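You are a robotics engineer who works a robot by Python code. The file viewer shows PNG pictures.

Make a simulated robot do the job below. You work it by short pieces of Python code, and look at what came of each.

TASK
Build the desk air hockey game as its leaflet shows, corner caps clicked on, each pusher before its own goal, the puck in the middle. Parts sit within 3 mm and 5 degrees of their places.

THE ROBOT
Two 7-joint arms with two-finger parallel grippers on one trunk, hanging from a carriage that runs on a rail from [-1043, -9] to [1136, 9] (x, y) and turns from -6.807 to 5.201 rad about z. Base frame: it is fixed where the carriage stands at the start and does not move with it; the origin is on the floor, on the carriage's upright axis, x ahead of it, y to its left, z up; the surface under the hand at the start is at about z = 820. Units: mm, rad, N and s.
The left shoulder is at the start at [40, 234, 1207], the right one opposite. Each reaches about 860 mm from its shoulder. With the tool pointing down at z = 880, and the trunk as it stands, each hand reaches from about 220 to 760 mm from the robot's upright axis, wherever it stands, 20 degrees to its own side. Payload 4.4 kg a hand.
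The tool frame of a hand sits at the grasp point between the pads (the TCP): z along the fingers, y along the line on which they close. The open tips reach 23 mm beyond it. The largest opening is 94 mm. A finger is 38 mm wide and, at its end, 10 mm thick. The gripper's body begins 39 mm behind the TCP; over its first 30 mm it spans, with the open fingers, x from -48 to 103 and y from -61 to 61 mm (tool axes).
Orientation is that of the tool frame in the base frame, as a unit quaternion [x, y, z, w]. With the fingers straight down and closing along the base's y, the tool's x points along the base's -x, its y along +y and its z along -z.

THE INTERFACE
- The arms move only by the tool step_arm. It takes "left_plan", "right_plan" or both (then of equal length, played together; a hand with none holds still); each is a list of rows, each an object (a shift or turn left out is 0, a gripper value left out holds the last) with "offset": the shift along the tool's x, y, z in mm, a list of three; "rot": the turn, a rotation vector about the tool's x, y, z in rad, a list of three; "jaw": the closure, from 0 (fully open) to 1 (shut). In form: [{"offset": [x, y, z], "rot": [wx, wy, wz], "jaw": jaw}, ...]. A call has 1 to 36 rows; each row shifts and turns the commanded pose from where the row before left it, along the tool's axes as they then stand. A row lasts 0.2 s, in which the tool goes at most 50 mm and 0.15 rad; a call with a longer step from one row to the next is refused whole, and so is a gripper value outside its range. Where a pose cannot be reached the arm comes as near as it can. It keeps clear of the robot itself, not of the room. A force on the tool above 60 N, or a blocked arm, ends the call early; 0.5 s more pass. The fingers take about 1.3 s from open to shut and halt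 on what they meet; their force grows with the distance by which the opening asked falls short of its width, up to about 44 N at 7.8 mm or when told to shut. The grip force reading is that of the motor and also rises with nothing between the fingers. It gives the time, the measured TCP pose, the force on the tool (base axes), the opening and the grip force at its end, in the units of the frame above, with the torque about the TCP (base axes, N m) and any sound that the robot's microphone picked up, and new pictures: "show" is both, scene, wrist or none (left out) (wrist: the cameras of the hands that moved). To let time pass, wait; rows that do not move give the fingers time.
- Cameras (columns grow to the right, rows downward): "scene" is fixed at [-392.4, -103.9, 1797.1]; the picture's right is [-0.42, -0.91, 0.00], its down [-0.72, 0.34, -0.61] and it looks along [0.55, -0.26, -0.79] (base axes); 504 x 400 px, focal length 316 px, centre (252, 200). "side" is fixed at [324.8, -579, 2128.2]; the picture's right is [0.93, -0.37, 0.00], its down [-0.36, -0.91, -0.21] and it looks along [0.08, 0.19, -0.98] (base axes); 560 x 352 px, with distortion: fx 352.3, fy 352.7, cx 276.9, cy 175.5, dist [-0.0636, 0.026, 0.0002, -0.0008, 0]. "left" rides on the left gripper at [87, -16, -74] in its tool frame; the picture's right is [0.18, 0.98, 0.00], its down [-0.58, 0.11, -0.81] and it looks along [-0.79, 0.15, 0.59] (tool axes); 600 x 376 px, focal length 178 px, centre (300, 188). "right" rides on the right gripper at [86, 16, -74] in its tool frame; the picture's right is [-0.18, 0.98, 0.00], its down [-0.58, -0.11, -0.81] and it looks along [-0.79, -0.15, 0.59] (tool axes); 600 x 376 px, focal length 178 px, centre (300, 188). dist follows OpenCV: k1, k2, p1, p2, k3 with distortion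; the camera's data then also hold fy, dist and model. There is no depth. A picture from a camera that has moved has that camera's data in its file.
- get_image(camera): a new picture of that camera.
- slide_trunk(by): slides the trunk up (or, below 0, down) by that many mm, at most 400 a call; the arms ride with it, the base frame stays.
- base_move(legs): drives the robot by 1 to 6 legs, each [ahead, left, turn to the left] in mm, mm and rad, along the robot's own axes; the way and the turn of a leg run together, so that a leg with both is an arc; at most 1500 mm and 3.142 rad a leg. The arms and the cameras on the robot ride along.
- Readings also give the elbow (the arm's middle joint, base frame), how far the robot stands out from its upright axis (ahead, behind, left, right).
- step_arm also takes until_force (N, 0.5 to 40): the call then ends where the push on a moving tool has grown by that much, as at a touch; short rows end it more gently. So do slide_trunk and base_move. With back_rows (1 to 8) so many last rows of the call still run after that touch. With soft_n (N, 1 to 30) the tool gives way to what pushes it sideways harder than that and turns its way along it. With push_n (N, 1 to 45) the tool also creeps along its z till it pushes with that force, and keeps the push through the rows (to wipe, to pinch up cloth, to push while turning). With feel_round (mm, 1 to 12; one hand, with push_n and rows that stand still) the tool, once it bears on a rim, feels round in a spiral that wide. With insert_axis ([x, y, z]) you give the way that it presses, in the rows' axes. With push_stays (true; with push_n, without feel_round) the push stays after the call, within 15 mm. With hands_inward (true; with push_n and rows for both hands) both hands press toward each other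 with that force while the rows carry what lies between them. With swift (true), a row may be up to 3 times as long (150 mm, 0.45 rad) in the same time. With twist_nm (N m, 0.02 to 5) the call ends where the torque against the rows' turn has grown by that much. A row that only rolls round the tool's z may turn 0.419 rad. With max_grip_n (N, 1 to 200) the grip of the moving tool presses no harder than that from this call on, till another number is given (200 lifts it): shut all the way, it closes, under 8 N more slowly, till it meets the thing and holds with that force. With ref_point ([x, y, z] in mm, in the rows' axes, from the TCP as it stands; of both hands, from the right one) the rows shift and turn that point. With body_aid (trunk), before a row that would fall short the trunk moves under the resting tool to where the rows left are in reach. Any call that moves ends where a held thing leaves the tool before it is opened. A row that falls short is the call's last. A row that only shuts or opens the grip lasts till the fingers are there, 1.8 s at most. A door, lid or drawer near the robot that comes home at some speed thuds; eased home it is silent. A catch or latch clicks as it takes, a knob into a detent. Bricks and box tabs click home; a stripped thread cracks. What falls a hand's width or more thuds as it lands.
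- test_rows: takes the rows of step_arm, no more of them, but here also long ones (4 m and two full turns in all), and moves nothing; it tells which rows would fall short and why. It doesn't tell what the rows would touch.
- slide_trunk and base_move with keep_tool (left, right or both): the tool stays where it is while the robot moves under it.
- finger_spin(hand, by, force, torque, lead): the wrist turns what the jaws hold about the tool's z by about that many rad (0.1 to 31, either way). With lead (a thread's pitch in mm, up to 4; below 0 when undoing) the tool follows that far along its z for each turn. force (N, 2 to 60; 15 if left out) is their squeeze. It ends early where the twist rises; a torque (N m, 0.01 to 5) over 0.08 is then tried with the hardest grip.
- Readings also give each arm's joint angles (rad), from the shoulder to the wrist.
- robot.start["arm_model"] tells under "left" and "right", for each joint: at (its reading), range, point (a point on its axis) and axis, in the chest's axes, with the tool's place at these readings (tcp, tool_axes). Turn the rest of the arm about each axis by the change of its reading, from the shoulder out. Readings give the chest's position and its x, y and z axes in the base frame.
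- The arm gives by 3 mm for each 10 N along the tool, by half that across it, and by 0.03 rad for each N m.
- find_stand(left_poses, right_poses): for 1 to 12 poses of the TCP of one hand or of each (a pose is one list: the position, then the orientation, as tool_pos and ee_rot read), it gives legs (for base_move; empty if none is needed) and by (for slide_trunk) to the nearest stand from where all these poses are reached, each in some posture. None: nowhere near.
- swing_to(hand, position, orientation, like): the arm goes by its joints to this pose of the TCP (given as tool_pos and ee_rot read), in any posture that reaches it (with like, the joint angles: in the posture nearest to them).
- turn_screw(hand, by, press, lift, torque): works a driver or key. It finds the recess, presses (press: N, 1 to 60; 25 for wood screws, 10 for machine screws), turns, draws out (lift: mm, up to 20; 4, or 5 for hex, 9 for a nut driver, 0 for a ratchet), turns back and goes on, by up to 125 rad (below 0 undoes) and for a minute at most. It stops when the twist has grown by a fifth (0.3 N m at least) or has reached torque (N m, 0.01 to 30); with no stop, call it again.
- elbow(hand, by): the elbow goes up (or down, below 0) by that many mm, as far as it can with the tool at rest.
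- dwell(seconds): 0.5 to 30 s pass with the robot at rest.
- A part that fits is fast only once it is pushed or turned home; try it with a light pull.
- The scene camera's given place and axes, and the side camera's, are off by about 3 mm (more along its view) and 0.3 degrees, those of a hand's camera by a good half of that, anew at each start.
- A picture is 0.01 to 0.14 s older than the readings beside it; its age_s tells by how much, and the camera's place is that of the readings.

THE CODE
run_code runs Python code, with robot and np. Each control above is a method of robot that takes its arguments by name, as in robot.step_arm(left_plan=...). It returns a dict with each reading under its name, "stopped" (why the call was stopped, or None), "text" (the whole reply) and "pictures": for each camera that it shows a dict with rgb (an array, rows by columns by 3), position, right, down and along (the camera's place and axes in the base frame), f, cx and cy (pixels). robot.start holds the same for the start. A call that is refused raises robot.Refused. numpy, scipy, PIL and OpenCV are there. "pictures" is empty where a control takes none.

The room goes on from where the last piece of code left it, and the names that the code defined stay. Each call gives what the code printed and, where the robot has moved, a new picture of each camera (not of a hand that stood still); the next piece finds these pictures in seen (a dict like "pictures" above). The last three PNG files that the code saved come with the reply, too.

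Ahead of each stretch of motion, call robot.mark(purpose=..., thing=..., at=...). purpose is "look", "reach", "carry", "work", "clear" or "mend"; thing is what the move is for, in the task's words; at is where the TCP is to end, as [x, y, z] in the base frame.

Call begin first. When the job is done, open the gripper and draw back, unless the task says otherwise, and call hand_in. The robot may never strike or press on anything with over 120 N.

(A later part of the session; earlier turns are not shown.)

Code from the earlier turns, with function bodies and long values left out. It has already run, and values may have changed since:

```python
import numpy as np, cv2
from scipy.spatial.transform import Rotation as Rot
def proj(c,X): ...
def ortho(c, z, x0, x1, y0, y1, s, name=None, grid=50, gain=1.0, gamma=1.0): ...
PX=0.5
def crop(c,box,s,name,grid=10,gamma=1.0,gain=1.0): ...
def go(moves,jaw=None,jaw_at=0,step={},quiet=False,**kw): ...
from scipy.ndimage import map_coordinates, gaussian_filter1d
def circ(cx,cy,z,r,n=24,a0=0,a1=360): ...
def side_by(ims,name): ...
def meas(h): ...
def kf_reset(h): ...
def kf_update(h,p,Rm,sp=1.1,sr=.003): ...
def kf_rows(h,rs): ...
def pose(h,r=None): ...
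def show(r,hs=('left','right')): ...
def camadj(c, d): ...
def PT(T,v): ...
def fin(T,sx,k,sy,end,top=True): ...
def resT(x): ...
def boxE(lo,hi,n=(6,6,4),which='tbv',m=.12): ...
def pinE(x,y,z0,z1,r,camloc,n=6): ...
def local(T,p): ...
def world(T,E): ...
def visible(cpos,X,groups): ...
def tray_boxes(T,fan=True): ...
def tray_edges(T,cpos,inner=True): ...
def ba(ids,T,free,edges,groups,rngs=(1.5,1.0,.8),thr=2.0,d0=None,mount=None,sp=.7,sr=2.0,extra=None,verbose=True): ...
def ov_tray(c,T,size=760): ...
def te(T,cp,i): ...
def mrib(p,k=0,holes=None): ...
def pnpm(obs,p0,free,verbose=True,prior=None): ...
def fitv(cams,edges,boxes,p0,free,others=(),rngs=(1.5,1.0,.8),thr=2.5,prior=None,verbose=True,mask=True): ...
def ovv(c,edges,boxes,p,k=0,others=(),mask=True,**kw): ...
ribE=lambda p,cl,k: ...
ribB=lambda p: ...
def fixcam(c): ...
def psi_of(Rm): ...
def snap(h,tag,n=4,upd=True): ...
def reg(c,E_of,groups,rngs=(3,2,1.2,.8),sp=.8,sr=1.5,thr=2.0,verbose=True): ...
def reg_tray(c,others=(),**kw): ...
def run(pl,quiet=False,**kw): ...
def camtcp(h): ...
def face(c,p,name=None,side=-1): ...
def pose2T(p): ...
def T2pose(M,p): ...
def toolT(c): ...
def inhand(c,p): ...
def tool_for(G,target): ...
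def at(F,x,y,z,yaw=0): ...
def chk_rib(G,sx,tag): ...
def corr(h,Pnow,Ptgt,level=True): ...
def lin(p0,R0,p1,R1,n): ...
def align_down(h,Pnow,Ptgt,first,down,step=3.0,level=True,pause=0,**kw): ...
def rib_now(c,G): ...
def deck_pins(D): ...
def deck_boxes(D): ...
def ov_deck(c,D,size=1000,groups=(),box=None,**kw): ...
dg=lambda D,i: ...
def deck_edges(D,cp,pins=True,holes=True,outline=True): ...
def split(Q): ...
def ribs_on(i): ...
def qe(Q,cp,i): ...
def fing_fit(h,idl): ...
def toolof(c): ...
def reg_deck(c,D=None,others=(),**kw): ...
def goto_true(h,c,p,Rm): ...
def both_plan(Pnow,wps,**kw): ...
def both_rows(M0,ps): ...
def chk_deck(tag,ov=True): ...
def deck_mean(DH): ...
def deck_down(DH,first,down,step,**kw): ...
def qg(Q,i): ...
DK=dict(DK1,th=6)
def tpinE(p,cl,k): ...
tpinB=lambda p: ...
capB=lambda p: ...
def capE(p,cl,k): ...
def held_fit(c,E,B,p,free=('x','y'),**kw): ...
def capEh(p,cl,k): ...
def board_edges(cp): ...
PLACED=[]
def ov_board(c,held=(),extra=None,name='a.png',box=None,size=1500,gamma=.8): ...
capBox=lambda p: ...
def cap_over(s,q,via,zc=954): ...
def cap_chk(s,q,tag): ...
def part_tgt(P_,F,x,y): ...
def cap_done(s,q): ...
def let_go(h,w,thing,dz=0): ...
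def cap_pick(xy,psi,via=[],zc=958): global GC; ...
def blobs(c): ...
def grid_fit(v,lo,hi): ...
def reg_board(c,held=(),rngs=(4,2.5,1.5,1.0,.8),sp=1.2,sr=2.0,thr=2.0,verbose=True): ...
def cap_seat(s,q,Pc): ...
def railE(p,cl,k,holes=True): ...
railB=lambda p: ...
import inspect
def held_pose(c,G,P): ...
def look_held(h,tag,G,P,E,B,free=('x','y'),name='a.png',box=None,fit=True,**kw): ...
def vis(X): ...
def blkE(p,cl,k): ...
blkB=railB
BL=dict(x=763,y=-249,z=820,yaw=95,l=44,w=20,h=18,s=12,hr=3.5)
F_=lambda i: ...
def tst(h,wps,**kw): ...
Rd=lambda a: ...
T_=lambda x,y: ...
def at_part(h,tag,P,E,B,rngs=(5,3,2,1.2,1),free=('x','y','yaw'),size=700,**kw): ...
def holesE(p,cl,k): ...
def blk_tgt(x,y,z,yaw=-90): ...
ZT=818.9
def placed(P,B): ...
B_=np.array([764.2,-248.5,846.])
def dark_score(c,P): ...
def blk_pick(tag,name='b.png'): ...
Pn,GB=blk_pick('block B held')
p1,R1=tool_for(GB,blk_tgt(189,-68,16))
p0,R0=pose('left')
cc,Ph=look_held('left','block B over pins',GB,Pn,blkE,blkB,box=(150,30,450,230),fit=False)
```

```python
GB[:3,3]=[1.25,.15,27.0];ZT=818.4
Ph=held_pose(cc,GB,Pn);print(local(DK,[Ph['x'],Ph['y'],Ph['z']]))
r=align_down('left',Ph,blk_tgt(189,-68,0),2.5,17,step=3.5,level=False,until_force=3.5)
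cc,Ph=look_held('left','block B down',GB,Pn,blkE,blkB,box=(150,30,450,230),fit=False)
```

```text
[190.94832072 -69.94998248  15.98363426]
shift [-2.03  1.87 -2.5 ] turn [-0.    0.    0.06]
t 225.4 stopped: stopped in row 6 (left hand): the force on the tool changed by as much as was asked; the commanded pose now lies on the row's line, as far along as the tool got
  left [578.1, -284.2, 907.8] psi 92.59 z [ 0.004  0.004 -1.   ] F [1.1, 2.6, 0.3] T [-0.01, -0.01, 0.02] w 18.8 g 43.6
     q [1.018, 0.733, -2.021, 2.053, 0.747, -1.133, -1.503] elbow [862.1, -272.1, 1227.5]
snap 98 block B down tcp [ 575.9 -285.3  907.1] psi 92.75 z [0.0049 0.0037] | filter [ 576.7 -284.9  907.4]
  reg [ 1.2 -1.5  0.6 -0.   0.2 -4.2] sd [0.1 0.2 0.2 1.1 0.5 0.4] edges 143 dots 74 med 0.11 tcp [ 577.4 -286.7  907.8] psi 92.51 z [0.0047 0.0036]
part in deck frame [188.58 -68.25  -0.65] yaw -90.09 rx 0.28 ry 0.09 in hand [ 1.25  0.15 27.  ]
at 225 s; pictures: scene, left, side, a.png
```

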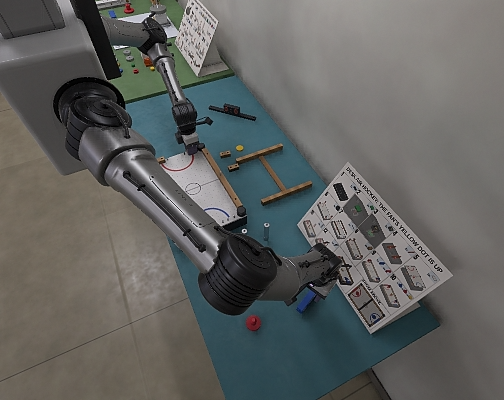

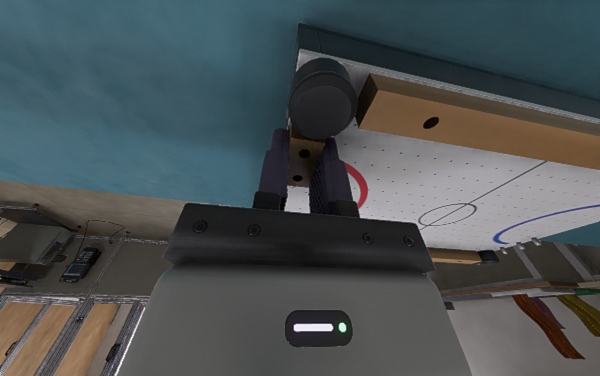

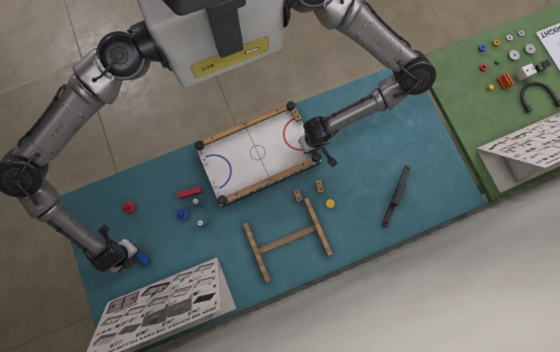

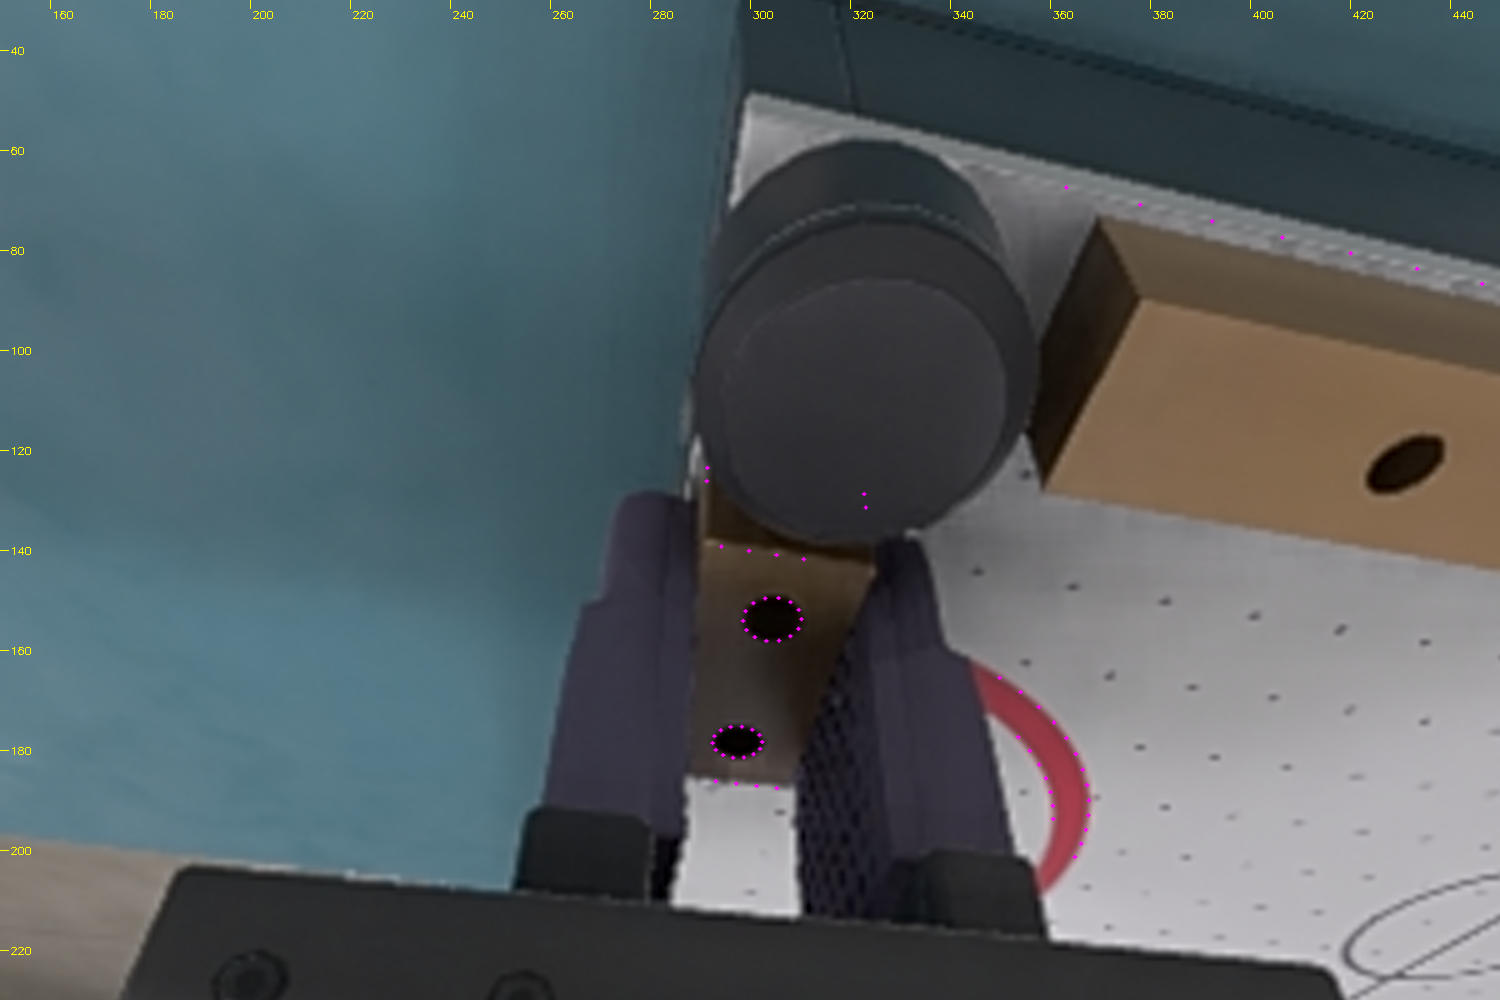

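```python
placed(blk_tgt(189,-68,0),blkB)
let_go('left',38,'second short block')
p0,R0=pose('left');D_=np.array([555.5,-422,846.])
robot.mark(purpose='reach',thing='third short block',at=D_.round(1).tolist())
r=go({'left':[(p0+[0,0,40],None),((558,-410,945),Rd(84)),(D_+[0,0,55],Rd(83)),(D_,None)]},blend=20)
def blk_find(tag,yaw):
    c=snap('left',tag);tp,tR=toolof(c);best=None
    for x in np.arange(-8,8,.75):
        for y in np.arange(-8,8,.75):
            p=tp+tR@[x,y,0];P=dict(BL,x=p[0],y=p[1],z=ZT,yaw=yaw);s=dark_score(c,P)
            if best is None or s<best[0]:best=(s,P)
    P=fitv([c],holesE,blkB,best[1],['x','y','yaw'],rngs=(2,1.5,1),thr=1.5,mask=False);G=inhand(c,P)
    print('  in hand',G[:3,3].round(2),'yaw %.2f'%T2pose(G,{})['yaw']);ovv(c,blkE,blkB,P,name='a.png',size=500,mask=False);return c,P,G
c,Pn,G=blk_find('at block D',-97)
```

```text
t 228.1 stopped: None
  left [556.3, -421.3, 846.7] psi 83.19 z [ 0.     0.003 -1.   ] F [-0.5, 0.8, -0.1] T [-0.02, 0.01, 0.01] w 37.7 g 0.0
     q [1.037, 0.503, -1.965, 1.499, 1.047, -0.944, -2.019] elbow [789.1, -314.5, 1213.4]
  off aim left [0.8 0.7 0.7] [ 0.16 -0.01  0.19]
snap 99 at block D tcp [ 552.9 -423.9  847.5] psi 83.05 z [-0.0001  0.0032] | filter [ 554.9 -422.4  846.5]
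{'x': 552.28, 'y': -421.71, 'z': 818.4, 'yaw': -97.47, 'l': 43.5, 'w': 19.8, 'h': 18.0, 's': 12.0, 'hr': 3.57} n [64] med 0.14
  in hand [-1.97  0.89 29.13] yaw 0.52
at 228 s; pictures: scene, left, side, a.png
```

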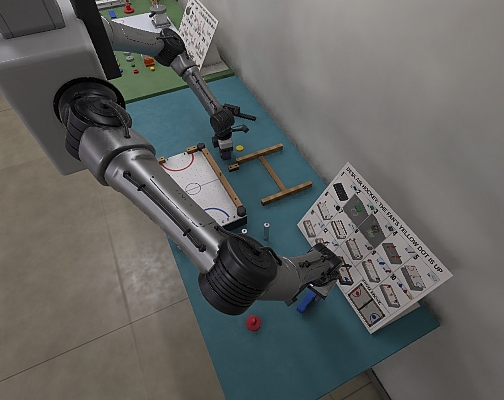

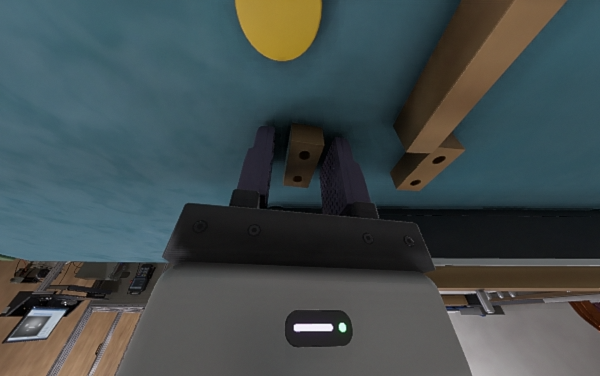

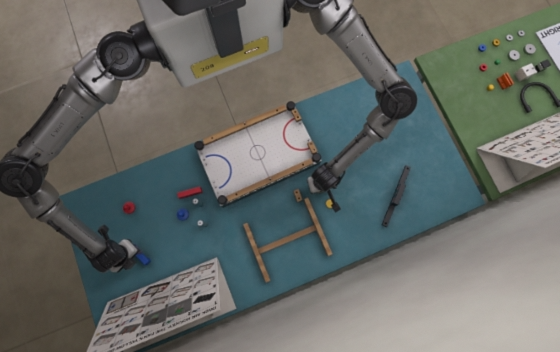

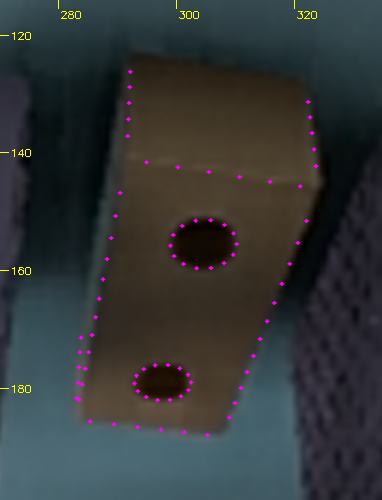

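```python
src=inspect.getsource(blk_pick).replace("(G1[:3,3]+G2[:3,3])/2+[.4,0,-.4]","(.4*G1[:3,3]+.6*G2[:3,3])");exec(src)
Pn,GB=blk_pick('block D held')
p1,R1=tool_for(GB,blk_tgt(-189,68,16));p0,R0=pose('left');print(p1,psi_of(R1))
robot.mark(purpose='carry',thing='third short block',at=T_(-189,68).round(1).tolist())
r=go({'left':[(p0+[0,0,85],None),((500,-360,958),None),((240,-190,955),R1),(p1+[0,0,18],R1),(p1,R1)]},blend=25)
cc,Ph=look_held('left','block D over pins',GB,Pn,blkE,blkB,box=(150,30,450,230),fit=False)
```

```text
w 18.8 g 44.2 None
snap 100 block D held tcp [ 552.8 -423.9  847.5] psi 83.04 z [-0.0001  0.0029] | filter [ 554.7 -422.5  846.8]
{'x': 552.86, 'y': -421.45, 'z': 818.41, 'yaw': -97.21, 'l': 43.5, 'w': 19.8, 'h': 18.0, 's': 12.0, 'hr': 3.57, 'rx': -0.03, 'ry': 0.0} n [64] med 0.18
{'x': 552.92, 'y': -421.44, 'z': 818.39, 'yaw': -97.69, 'l': 43.5, 'w': 19.8, 'h': 18.0, 's': 12.0, 'hr': 3.61, 'rx': -0.03, 'ry': 0.0} n [64] med 0.13
in hand [-2.34  0.26 29.09] with z free [-2.36  0.21 29.11] yaw 0.73
[ 194.92477706 -169.63316347  926.48729668] 92.59938781274083
t 232.5 stopped: None
  left [197.8, -167.1, 923.4] psi 92.43 z [-0.003  0.003 -1.   ] F [-0.1, 0.1, -1.0] T [0.0, -0.02, -0.01] w 18.8 g 43.6
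     q [0.801, -0.284, -1.96, 1.543, 0.84, -1.457, -1.105] elbow [497.5, -277.5, 1145.6]
  off aim left [ 2.9  2.5 -3.1] [-0.01  0.16 -0.17]
snap 101 block D over pins tcp [ 194.6 -167.7  925.4] psi 92.48 z [-0.0007  0.0031] | filter [ 195.5 -168.4  925.5]
  reg [ 2.2 -0.1 -0.4  0.5  1.6 -3.6] sd [0.1 0.2 0.2 1.3 1.  0.4] edges 65 dots 54 med 0.09 tcp [ 197.  -167.7  925. ] psi 92.27 z [-0.0023  0.0036]
part in deck frame [-186.92   69.89   14.56] yaw -90.33 rx -0.13 ry 0.05 in hand [-2.35  0.23 29.1 ]
at 232 s; pictures: scene, left, side, b.png, a.png
```

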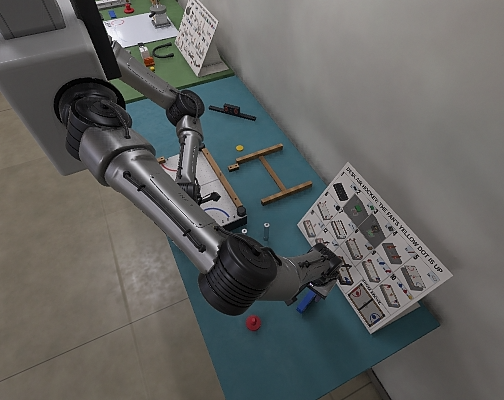

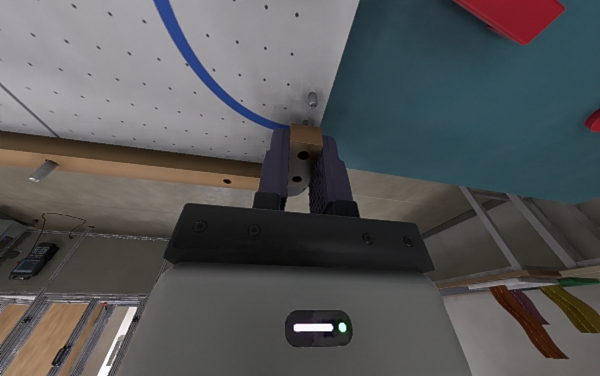

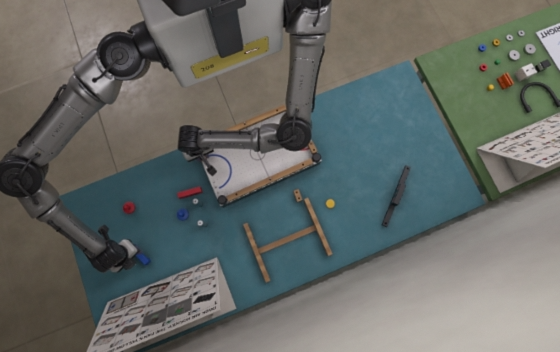

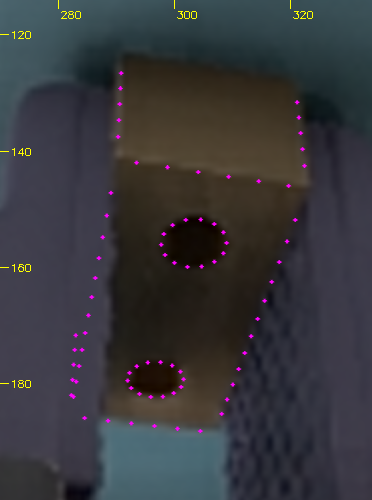

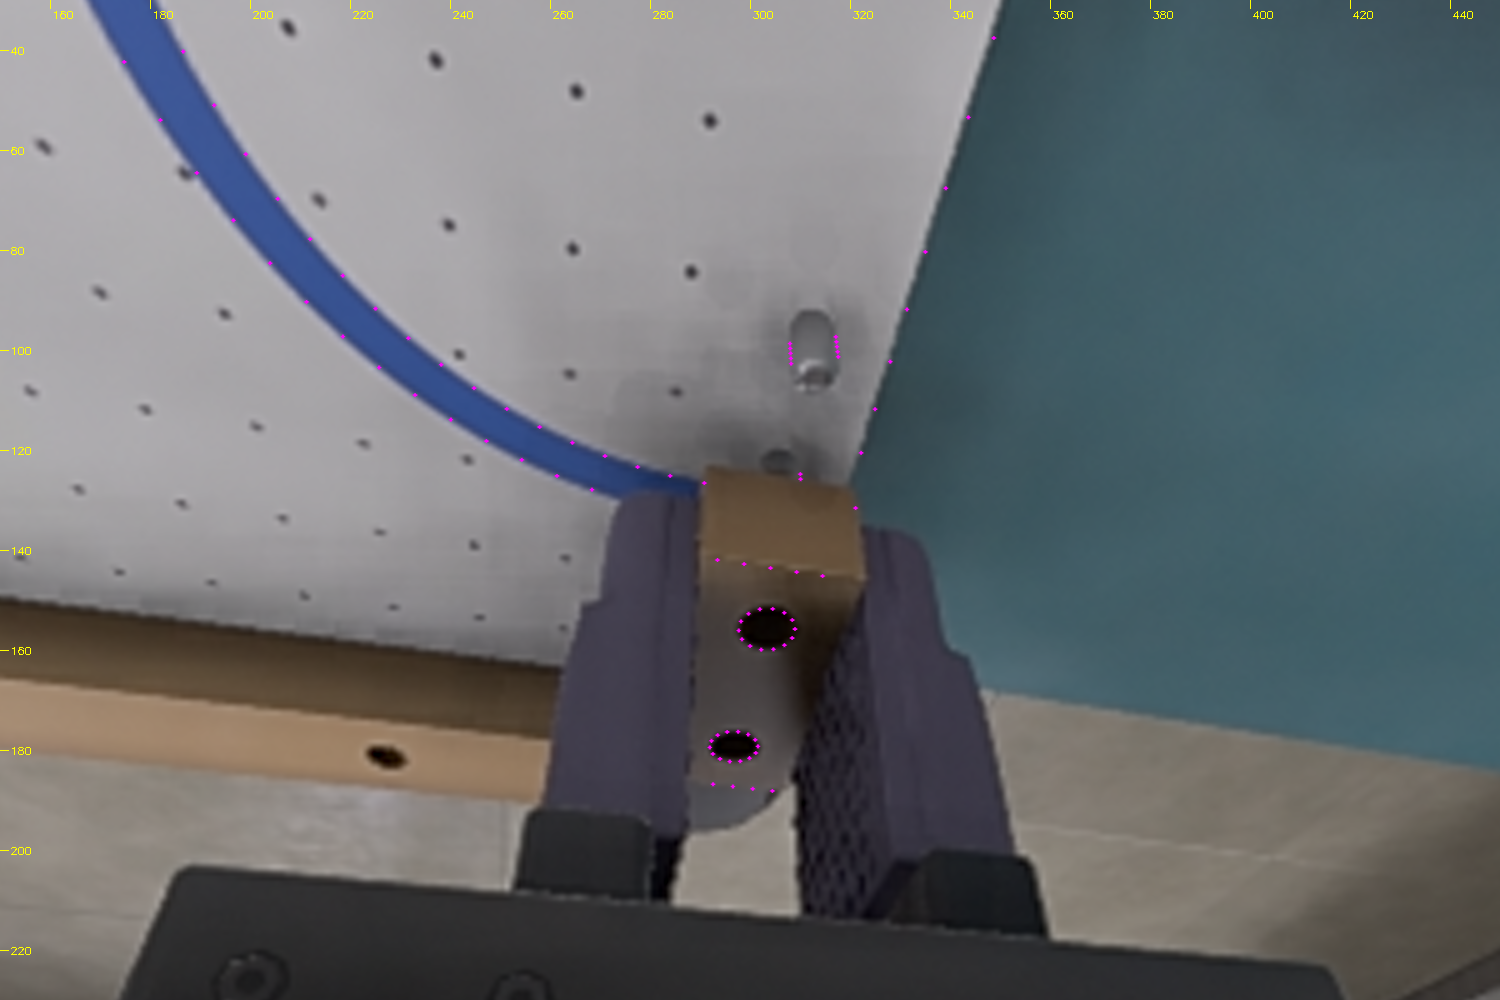

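```python
r=align_down('left',Ph,blk_tgt(-189,68,0),1.5,17,step=3.5,level=False,until_force=3.5)
cc,Ph=look_held('left','block D down',GB,Pn,blkE,blkB,box=(150,30,450,230),fit=False)
```

```text
shift [-1.98 -1.98 -1.5 ] turn [0.   0.   0.33]
t 233.8 stopped: stopped in row 4 (left hand): the force on the tool changed by as much as was asked; the commanded pose now lies on the row's line, as far along as the tool got
  left [195.2, -170.9, 919.4] psi 92.92 z [-0.004  0.001 -1.   ] F [0.6, -0.2, 1.1] T [-0.01, 0.01, 0.02] w 18.8 g 43.9
     q [0.798, -0.286, -1.958, 1.52, 0.838, -1.445, -1.114] elbow [497.4, -277.8, 1142.1]
snap 102 block D down tcp [ 192.9 -173.9  920.5] psi 92.95 z [-0.0031  0.002 ] | filter [ 193.7 -172.8  920.1]
  reg [ 1.9  1.8 -0.3  1.6 -0.2 -3. ] sd [0.1 0.2 0.2 1.3 1.  0.4] edges 62 dots 52 med 0.09 tcp [ 195.  -171.9  920.3] psi 92.77 z [-0.003   0.0036]
part in deck frame [-189.06   65.74    9.84] yaw -89.82 rx -0.16 ry 0.05 in hand [-2.35  0.23 29.1 ]
at 234 s; pictures: scene, left, side, a.png
```

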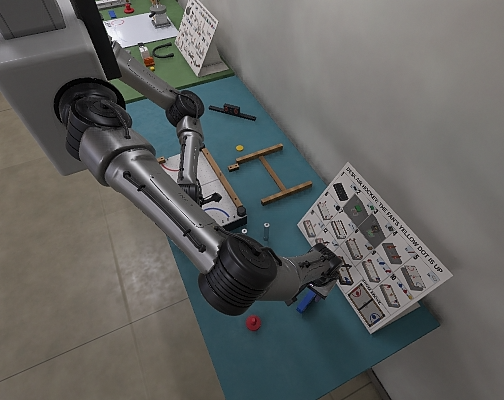

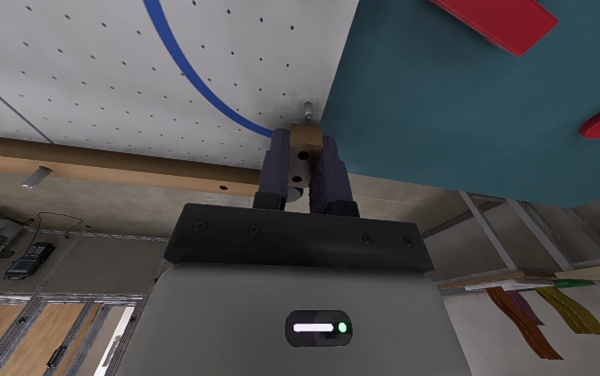

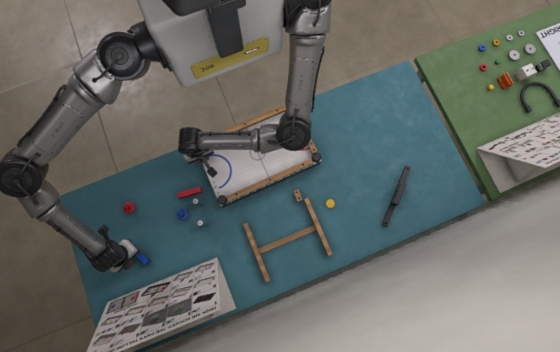

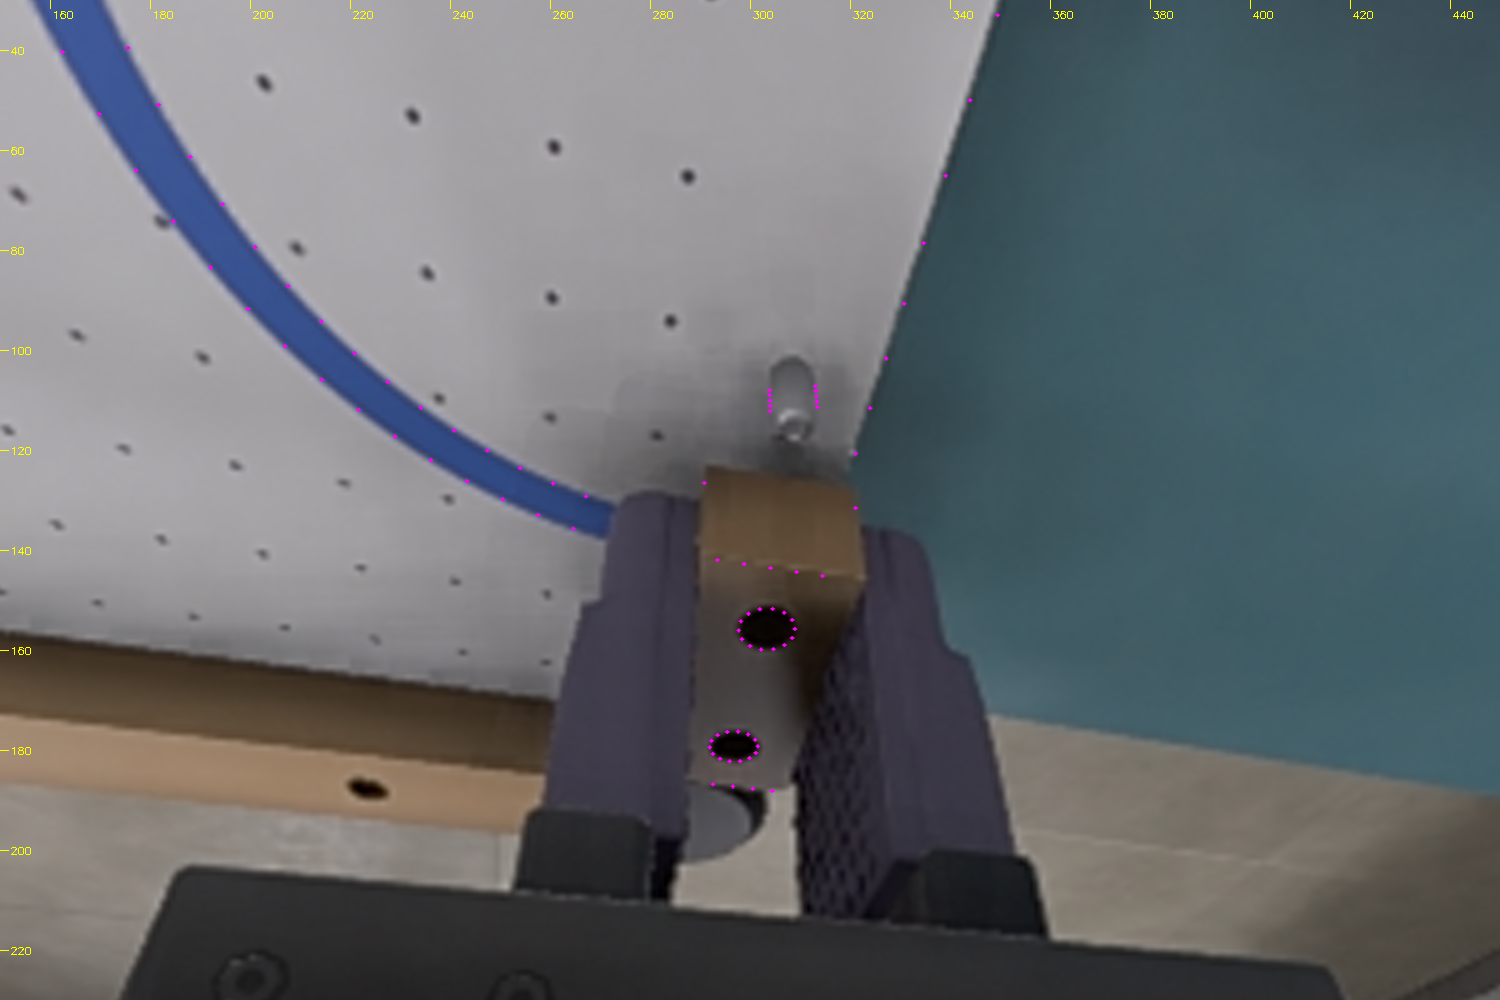

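```python
def part_gain(Ph,tg,g=.65): return dict(tg,x=Ph['x']+g*(tg['x']-Ph['x']),y=Ph['y']+g*(tg['y']-Ph['y']),yaw=Ph['yaw']+(g*((tg['yaw']-Ph['yaw']+180)%360-180) if abs((tg['yaw']-Ph['yaw']+180)%360-180)>.5 else 0))
r=align_down('left',Ph,part_gain(Ph,blk_tgt(-189,68,0),.9),0,13,step=3.3,level=False,until_force=4)
cc,Ph=look_held('left','block D down',GB,Pn,blkE,blkB,box=(150,30,450,230),fit=False)
```

```text
shift [-0.03  2.03 -0.  ] turn [-0.  0. -0.]
t 235.5 stopped: stopped in row 5 (left hand): the force on the tool changed by as much as was asked; the commanded pose now lies on the row's line, as far along as the tool got
  left [194.4, -168.4, 908.7] psi 92.92 z [-0.004  0.001 -1.   ] F [-0.4, 0.1, -0.1] T [0.0, 0.03, 0.0] w 18.8 g 43.9
     q [0.78, -0.29, -1.974, 1.492, 0.826, -1.424, -1.121] elbow [494.6, -270.3, 1138.1]
snap 103 block D down tcp [ 193.2 -170.2  909.6] psi 92.88 z [-0.0005  0.0038] | filter [ 193.6 -169.5  909.3]
  reg [ 1.2  1.3 -0.4  0.9  1.8 -2. ] sd [0.1 0.1 0.1 1.2 1.  0.4] edges 62 dots 50 med 0.11 tcp [ 194.5 -168.8  909.3] psi 92.76 z [-0.0023  0.0047]
part in deck frame [-189.46   68.89   -1.2 ] yaw -89.84 rx -0.12 ry 0.11 in hand [-2.35  0.23 29.1 ]
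at 236 s; pictures: scene, left, side, a.png
```

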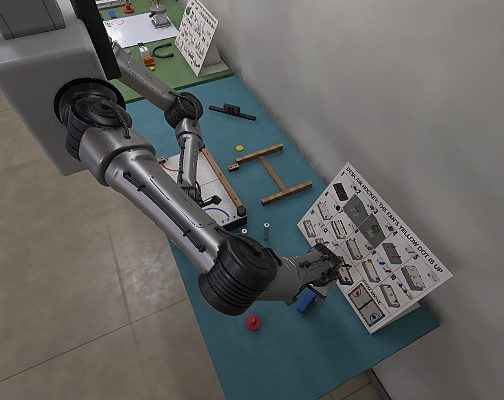

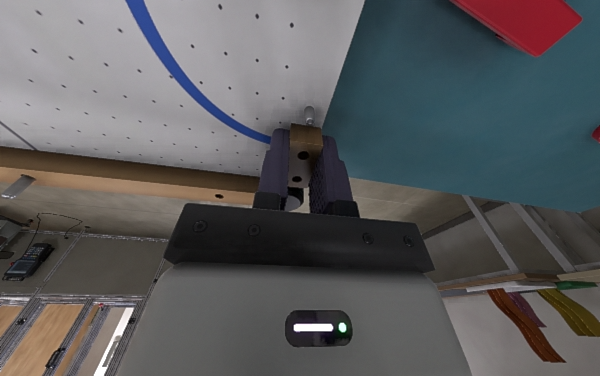

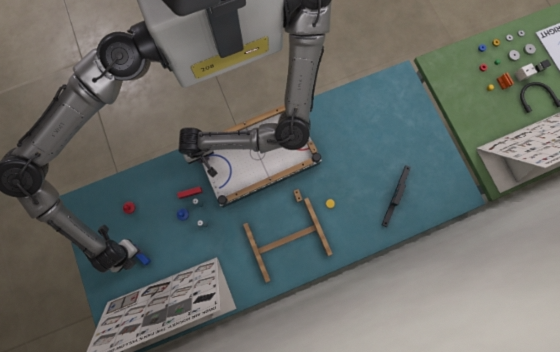

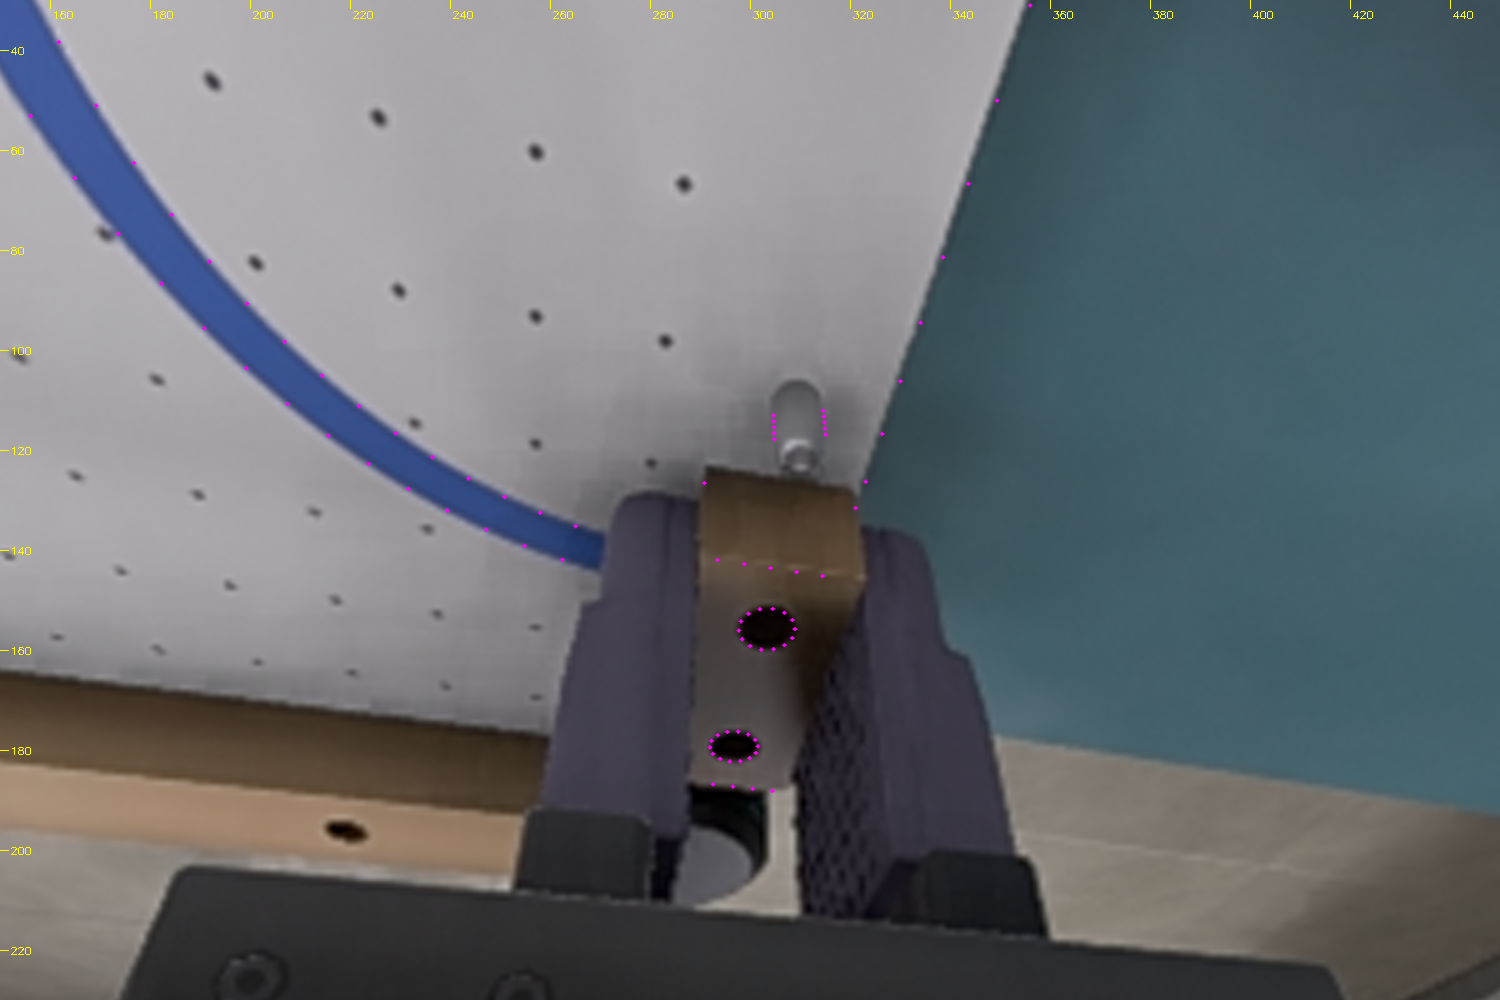

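```python
placed(blk_tgt(-189,68,0),blkB)
side_by([ortho(F_(99),836.5,430,530,-490,-390,6,grid=10,gamma=.7),ortho(F_(99),843,430,530,-490,-390,6,grid=10,gamma=.7),ortho(F_(99),818.5,430,530,-490,-390,6,grid=10,gamma=.7)],'a.png')
side_by([ortho(F_(85),843,430,530,-490,-390,6,grid=10,gamma=.7),ortho(F_(85),818.5,430,530,-490,-390,6,grid=10,gamma=.7),ortho(F_(83),843,430,530,-490,-390,6,grid=10,gamma=.7)],'b.png')
```

```text
at 236 s; pictures: a.png, b.png
```

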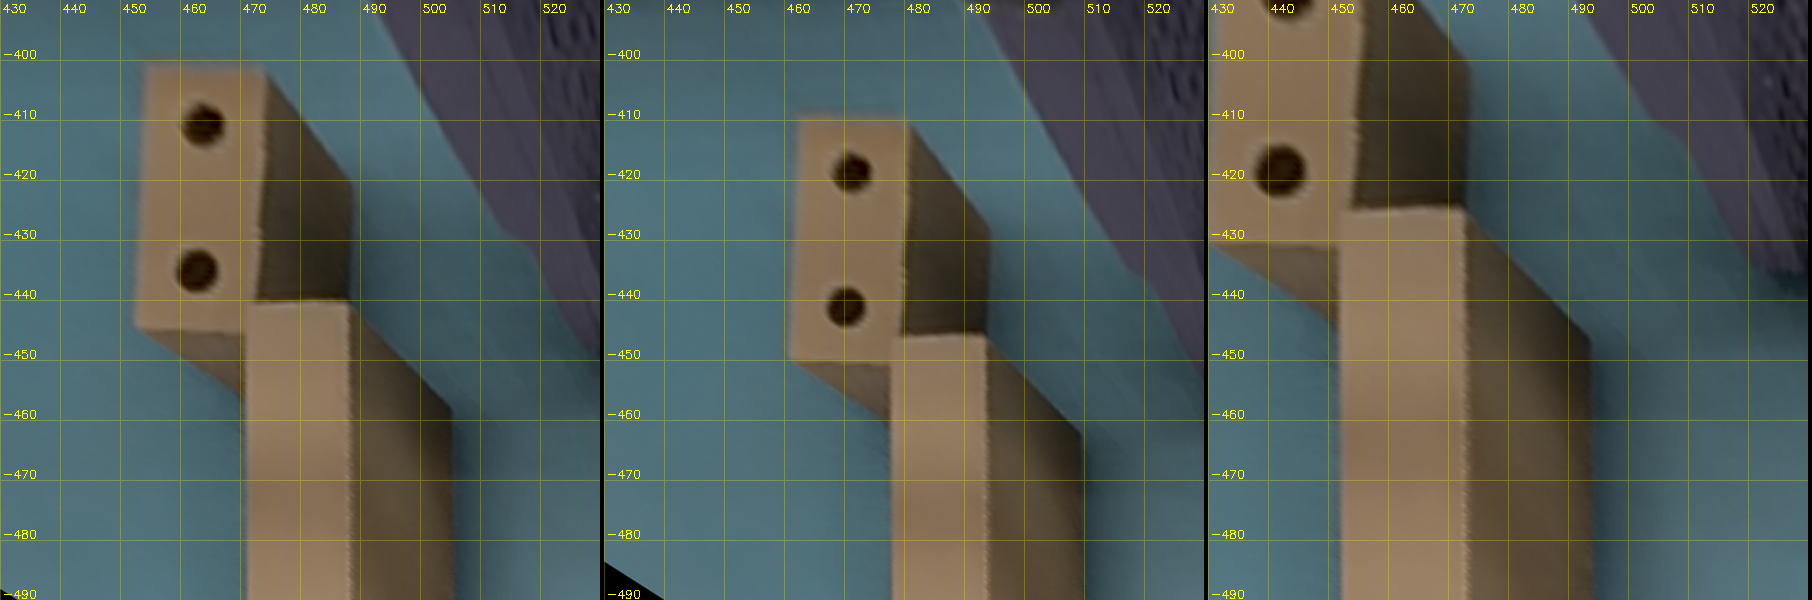

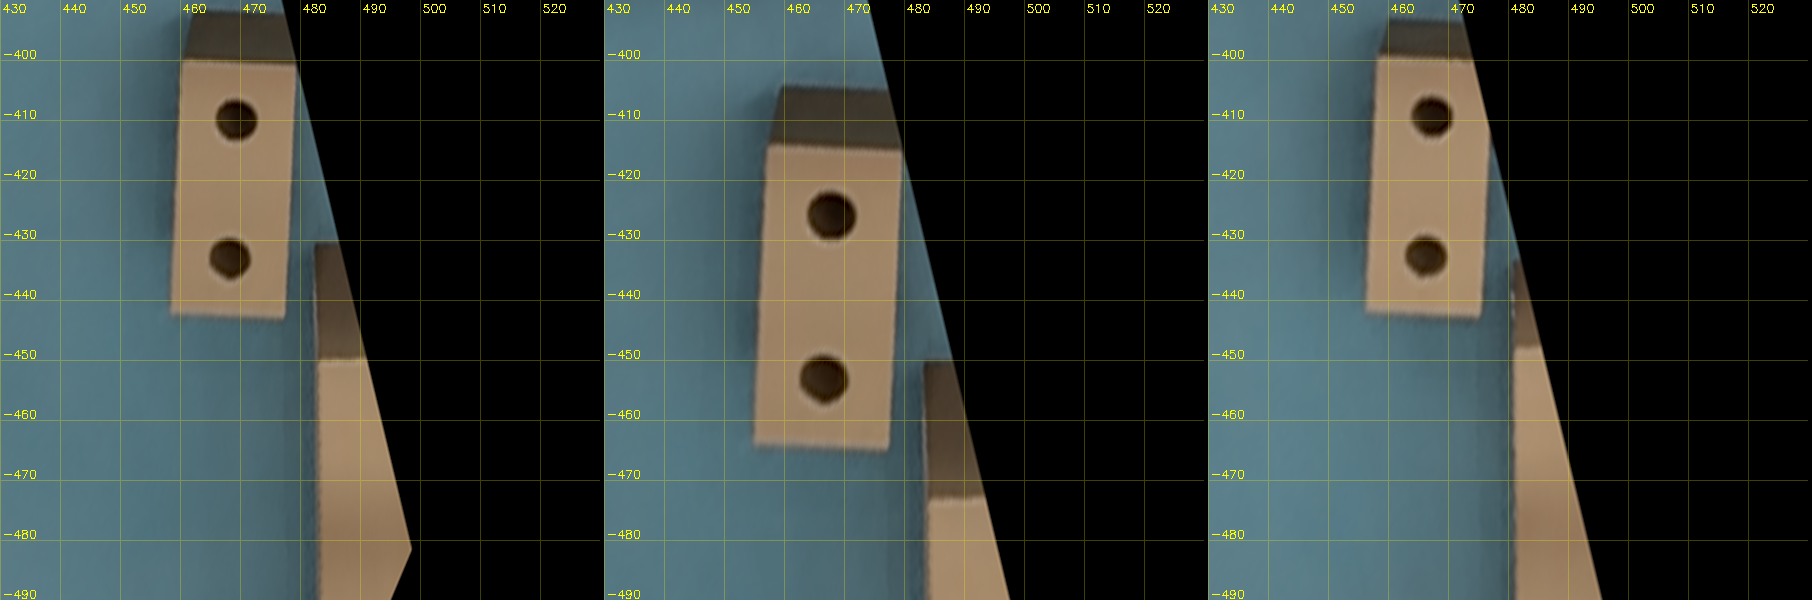

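```python
let_go('left',36,'third short block')
p0,R0=pose('left');C_=np.array([467.3,-417.8,846.])
robot.mark(purpose='reach',thing='fourth short block',at=C_.round(1).tolist())
r=go({'left':[(p0+[0,0,45],None),((445,-375,955),Rd(88)),(C_+[0,0,85],Rd(87.3)),(C_,None)]},blend=20)
def blk_find(tag,yaw,x0=0):
    c=snap('left',tag);tp,tR=toolof(c);best=None
    for x in x0+np.arange(-8,8,.75):
        for y in np.arange(-8,8,.75):
            p=tp+tR@[x,y,0];P=dict(BL,x=p[0],y=p[1],z=ZT,yaw=yaw);s=dark_score(c,P)
            if best is None or s<best[0]:best=(s,P)
    P=fitv([c],holesE,blkB,best[1],['x','y','yaw'],rngs=(2,1.5,1),thr=1.5,mask=False);G=inhand(c,P)
    print('  in hand',G[:3,3].round(2),'yaw %.2f'%T2pose(G,{})['yaw']);ovv(c,blkE,blkB,P,name='a.png',size=500,mask=False);return c,P,G
c,Pn,G=blk_find('at block C',-92.7,7)
crop(c,(200,0,450,230),4,'b.png',gamma=.7)
```

```text
t 239.7 stopped: None
  left [468.8, -414.1, 848.9] psi 87.57 z [ 0.001  0.001 -1.   ] F [-0.1, 0.0, 0.2] T [0.0, 0.0, 0.01] w 35.9 g 0.2
     q [0.988, 0.337, -1.899, 1.452, 1.005, -1.049, -1.845] elbow [729.8, -325.4, 1187.0]
  off aim left [1.5 3.7 2.9] [ 0.08 -0.08  0.27]
snap 104 at block C tcp [ 466.  -413.7  847.1] psi 87.42 z [0.0038 0.001 ] | filter [ 467.5 -415.4  847.1]
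{'x': 464.48, 'y': -422.75, 'z': 818.4, 'yaw': -92.78, 'l': 43.5, 'w': 19.8, 'h': 18.0, 's': 12.0, 'hr': 3.57} n [64] med 0.12
  in hand [ 9.17  1.22 28.66] yaw 0.19
at 240 s; pictures: scene, left, side, a.png, b.png
```

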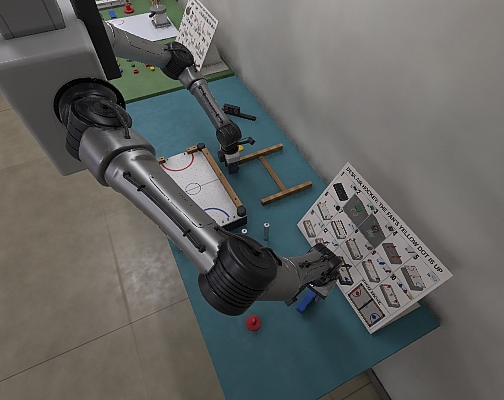

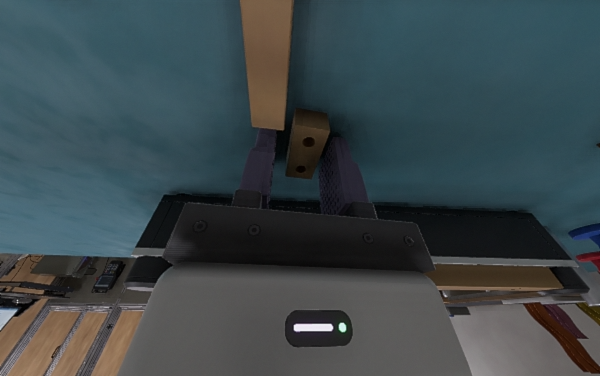

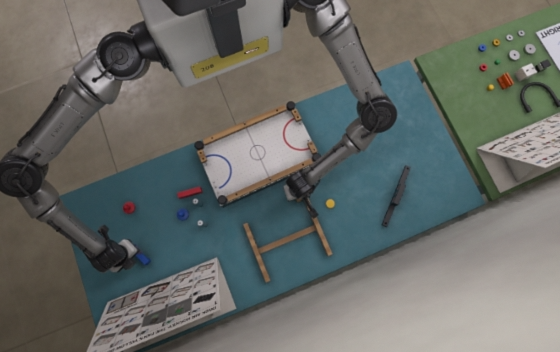

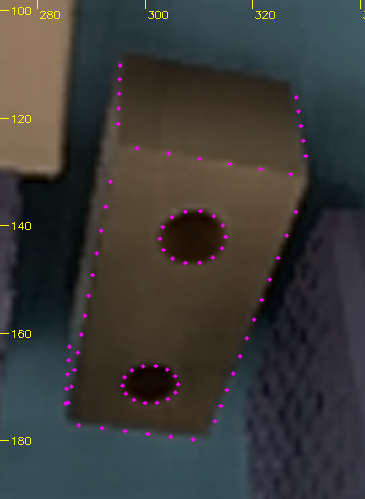

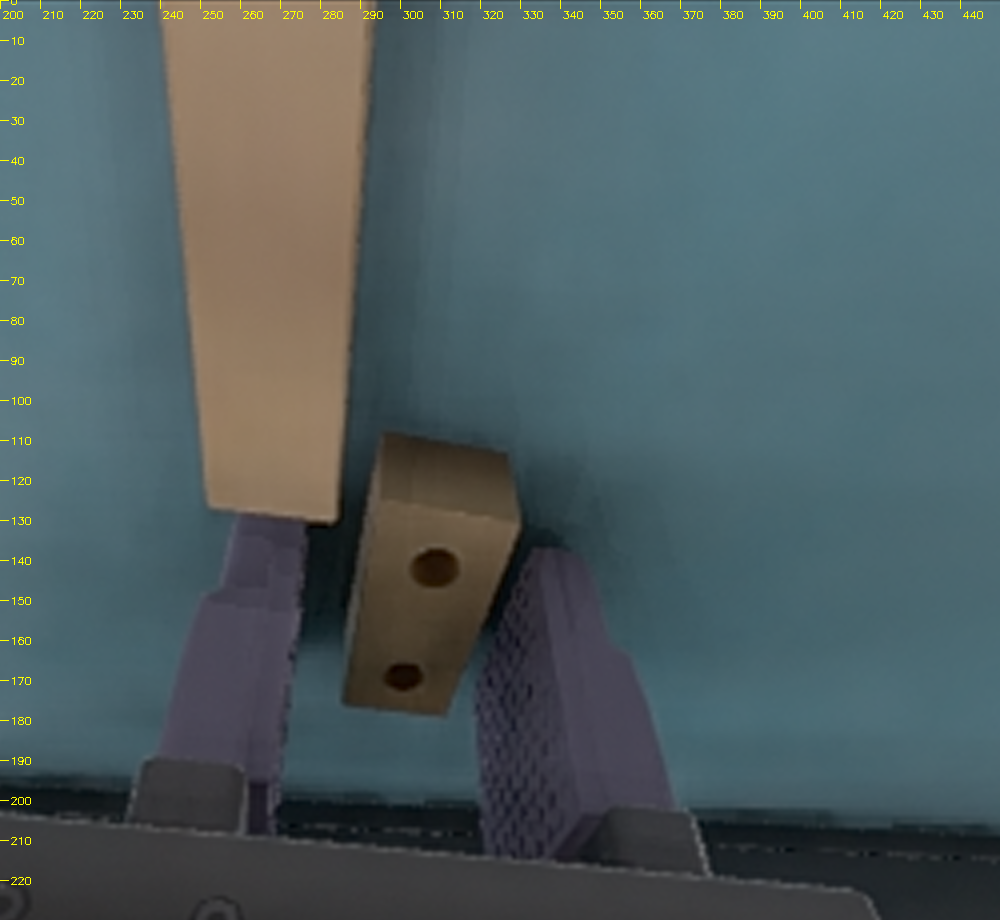

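```python
def blk_pick(tag,x0=0,name='b.png'):
    r=run({'left_plan':[{'jaw':1.0}]},quiet=True);print('w',r['left_grip_width'],'g',r['left_gripper_force'],r['stopped'])
    assert 17.5<r['left_grip_width']<21.5
    c=snap('left',tag);tp,tR=toolof(c);G=np.eye(4);G[:3,:3]=Rot.from_euler('xyz',[180,0,.25],degrees=True).as_matrix();best=None
    for x in x0+np.arange(-6,6,.25):
        G[:3,3]=[x,.05,tp[2]-ZT-.4];P=dict(held_pose(c,G,BL),ry=0);s=dark_score(c,P)
        if best is None or s<best[0]:best=(s,P)
    P=fitv([c],holesE,blkB,best[1],['x','y'],rngs=(1.5,1),thr=1.5,mask=False)
    Pz=fitv([c],holesE,blkB,P,['x','y','z','yaw','hr'],rngs=(1,.8),thr=1.5,mask=False)
    G1,G2=inhand(c,P),inhand(c,Pz)
    print('in hand',G1[:3,3].round(2),'with z free',G2[:3,3].round(2),'yaw %.2f'%T2pose(G2,{})['yaw'])
    assert np.abs(G1[:3,3]-G2[:3,3]).max()<2.5 and abs(G1[1,3])<.8
    G1[:3,3]=(G1[:3,3]+G2[:3,3])/2;P=held_pose(c,G1,BL)
    ovv(c,blkE,blkB,P,name=name,size=500,mask=False);return P,G1
Pn,GB=blk_pick('block C held',9)
p1,R1=tool_for(GB,blk_tgt(-189,-68,17));p0,R0=pose('left');print(p1,psi_of(R1))
robot.mark(purpose='carry',thing='fourth short block',at=(p1-[0,0,17]).round(1).tolist())
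r=go({'left':[(p0+[0,-3,100],None),((400,-385,962),None),((240,-305,955),R1),(p1+[0,0,18],R1),(p1,R1)]},blend=22)
cc,Ph=look_held('left','block C over pins',GB,Pn,blkE,blkB,box=(150,30,450,230),fit=False)
```

```text
w 19.1 g 44.2 None
snap 105 block C held tcp [ 466.1 -413.7  847.2] psi 87.41 z [0.0037 0.0007] | filter [ 467.4 -414.8  847.5]
{'x': 465.83, 'y': -422.87, 'z': 818.79, 'yaw': -92.84, 'l': 43.5, 'w': 19.8, 'h': 18.0, 's': 12.0, 'hr': 3.57, 'rx': 0.21, 'ry': 0.0} n [64] med 0.15
{'x': 465.67, 'y': -422.16, 'z': 817.97, 'yaw': -92.59, 'l': 43.5, 'w': 19.8, 'h': 18.0, 's': 12.0, 'hr': 3.65, 'rx': 0.21, 'ry': 0.0} n [61] med 0.11
in hand [ 9.21 -0.04 28.45] with z free [ 8.51  0.16 29.27] yaw 0.00
[ 199.81853172 -294.26871109  927.26020182] 92.59912315074936
t 243.5 stopped: None
  left [200.4, -296.5, 923.1] psi 92.68 z [-0.003 -0.    -1.   ] F [0.2, -0.2, 0.3] T [0.01, 0.03, -0.01] w 19.1 g 44.2
     q [0.929, -0.243, -1.857, 1.328, 0.981, -1.342, -1.389] elbow [517.3, -313.5, 1173.9]
  off aim left [ 0.6 -2.2 -4.2] [-0.06  0.16  0.08]
snap 106 block C over pins tcp [ 197.7 -296.9  923.6] psi 92.75 z [-0.0009  0.0023] | filter [ 199.3 -295.4  925.6]
  reg [ 2.1 -0.5 -0.1  0.6  1.2 -3.2] sd [0.1 0.1 0.2 0.8 0.7 0.4] edges 86 dots 93 med 0.13 tcp [ 200.  -297.4  923.6] psi 92.57 z [-0.0021  0.003 ]
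part in deck frame [-189.04  -71.04   13.28] yaw -90.03 rx -0.11 ry 0.12 in hand [ 8.86  0.06 28.86]
at 244 s; pictures: scene, left, side, b.png, a.png
```

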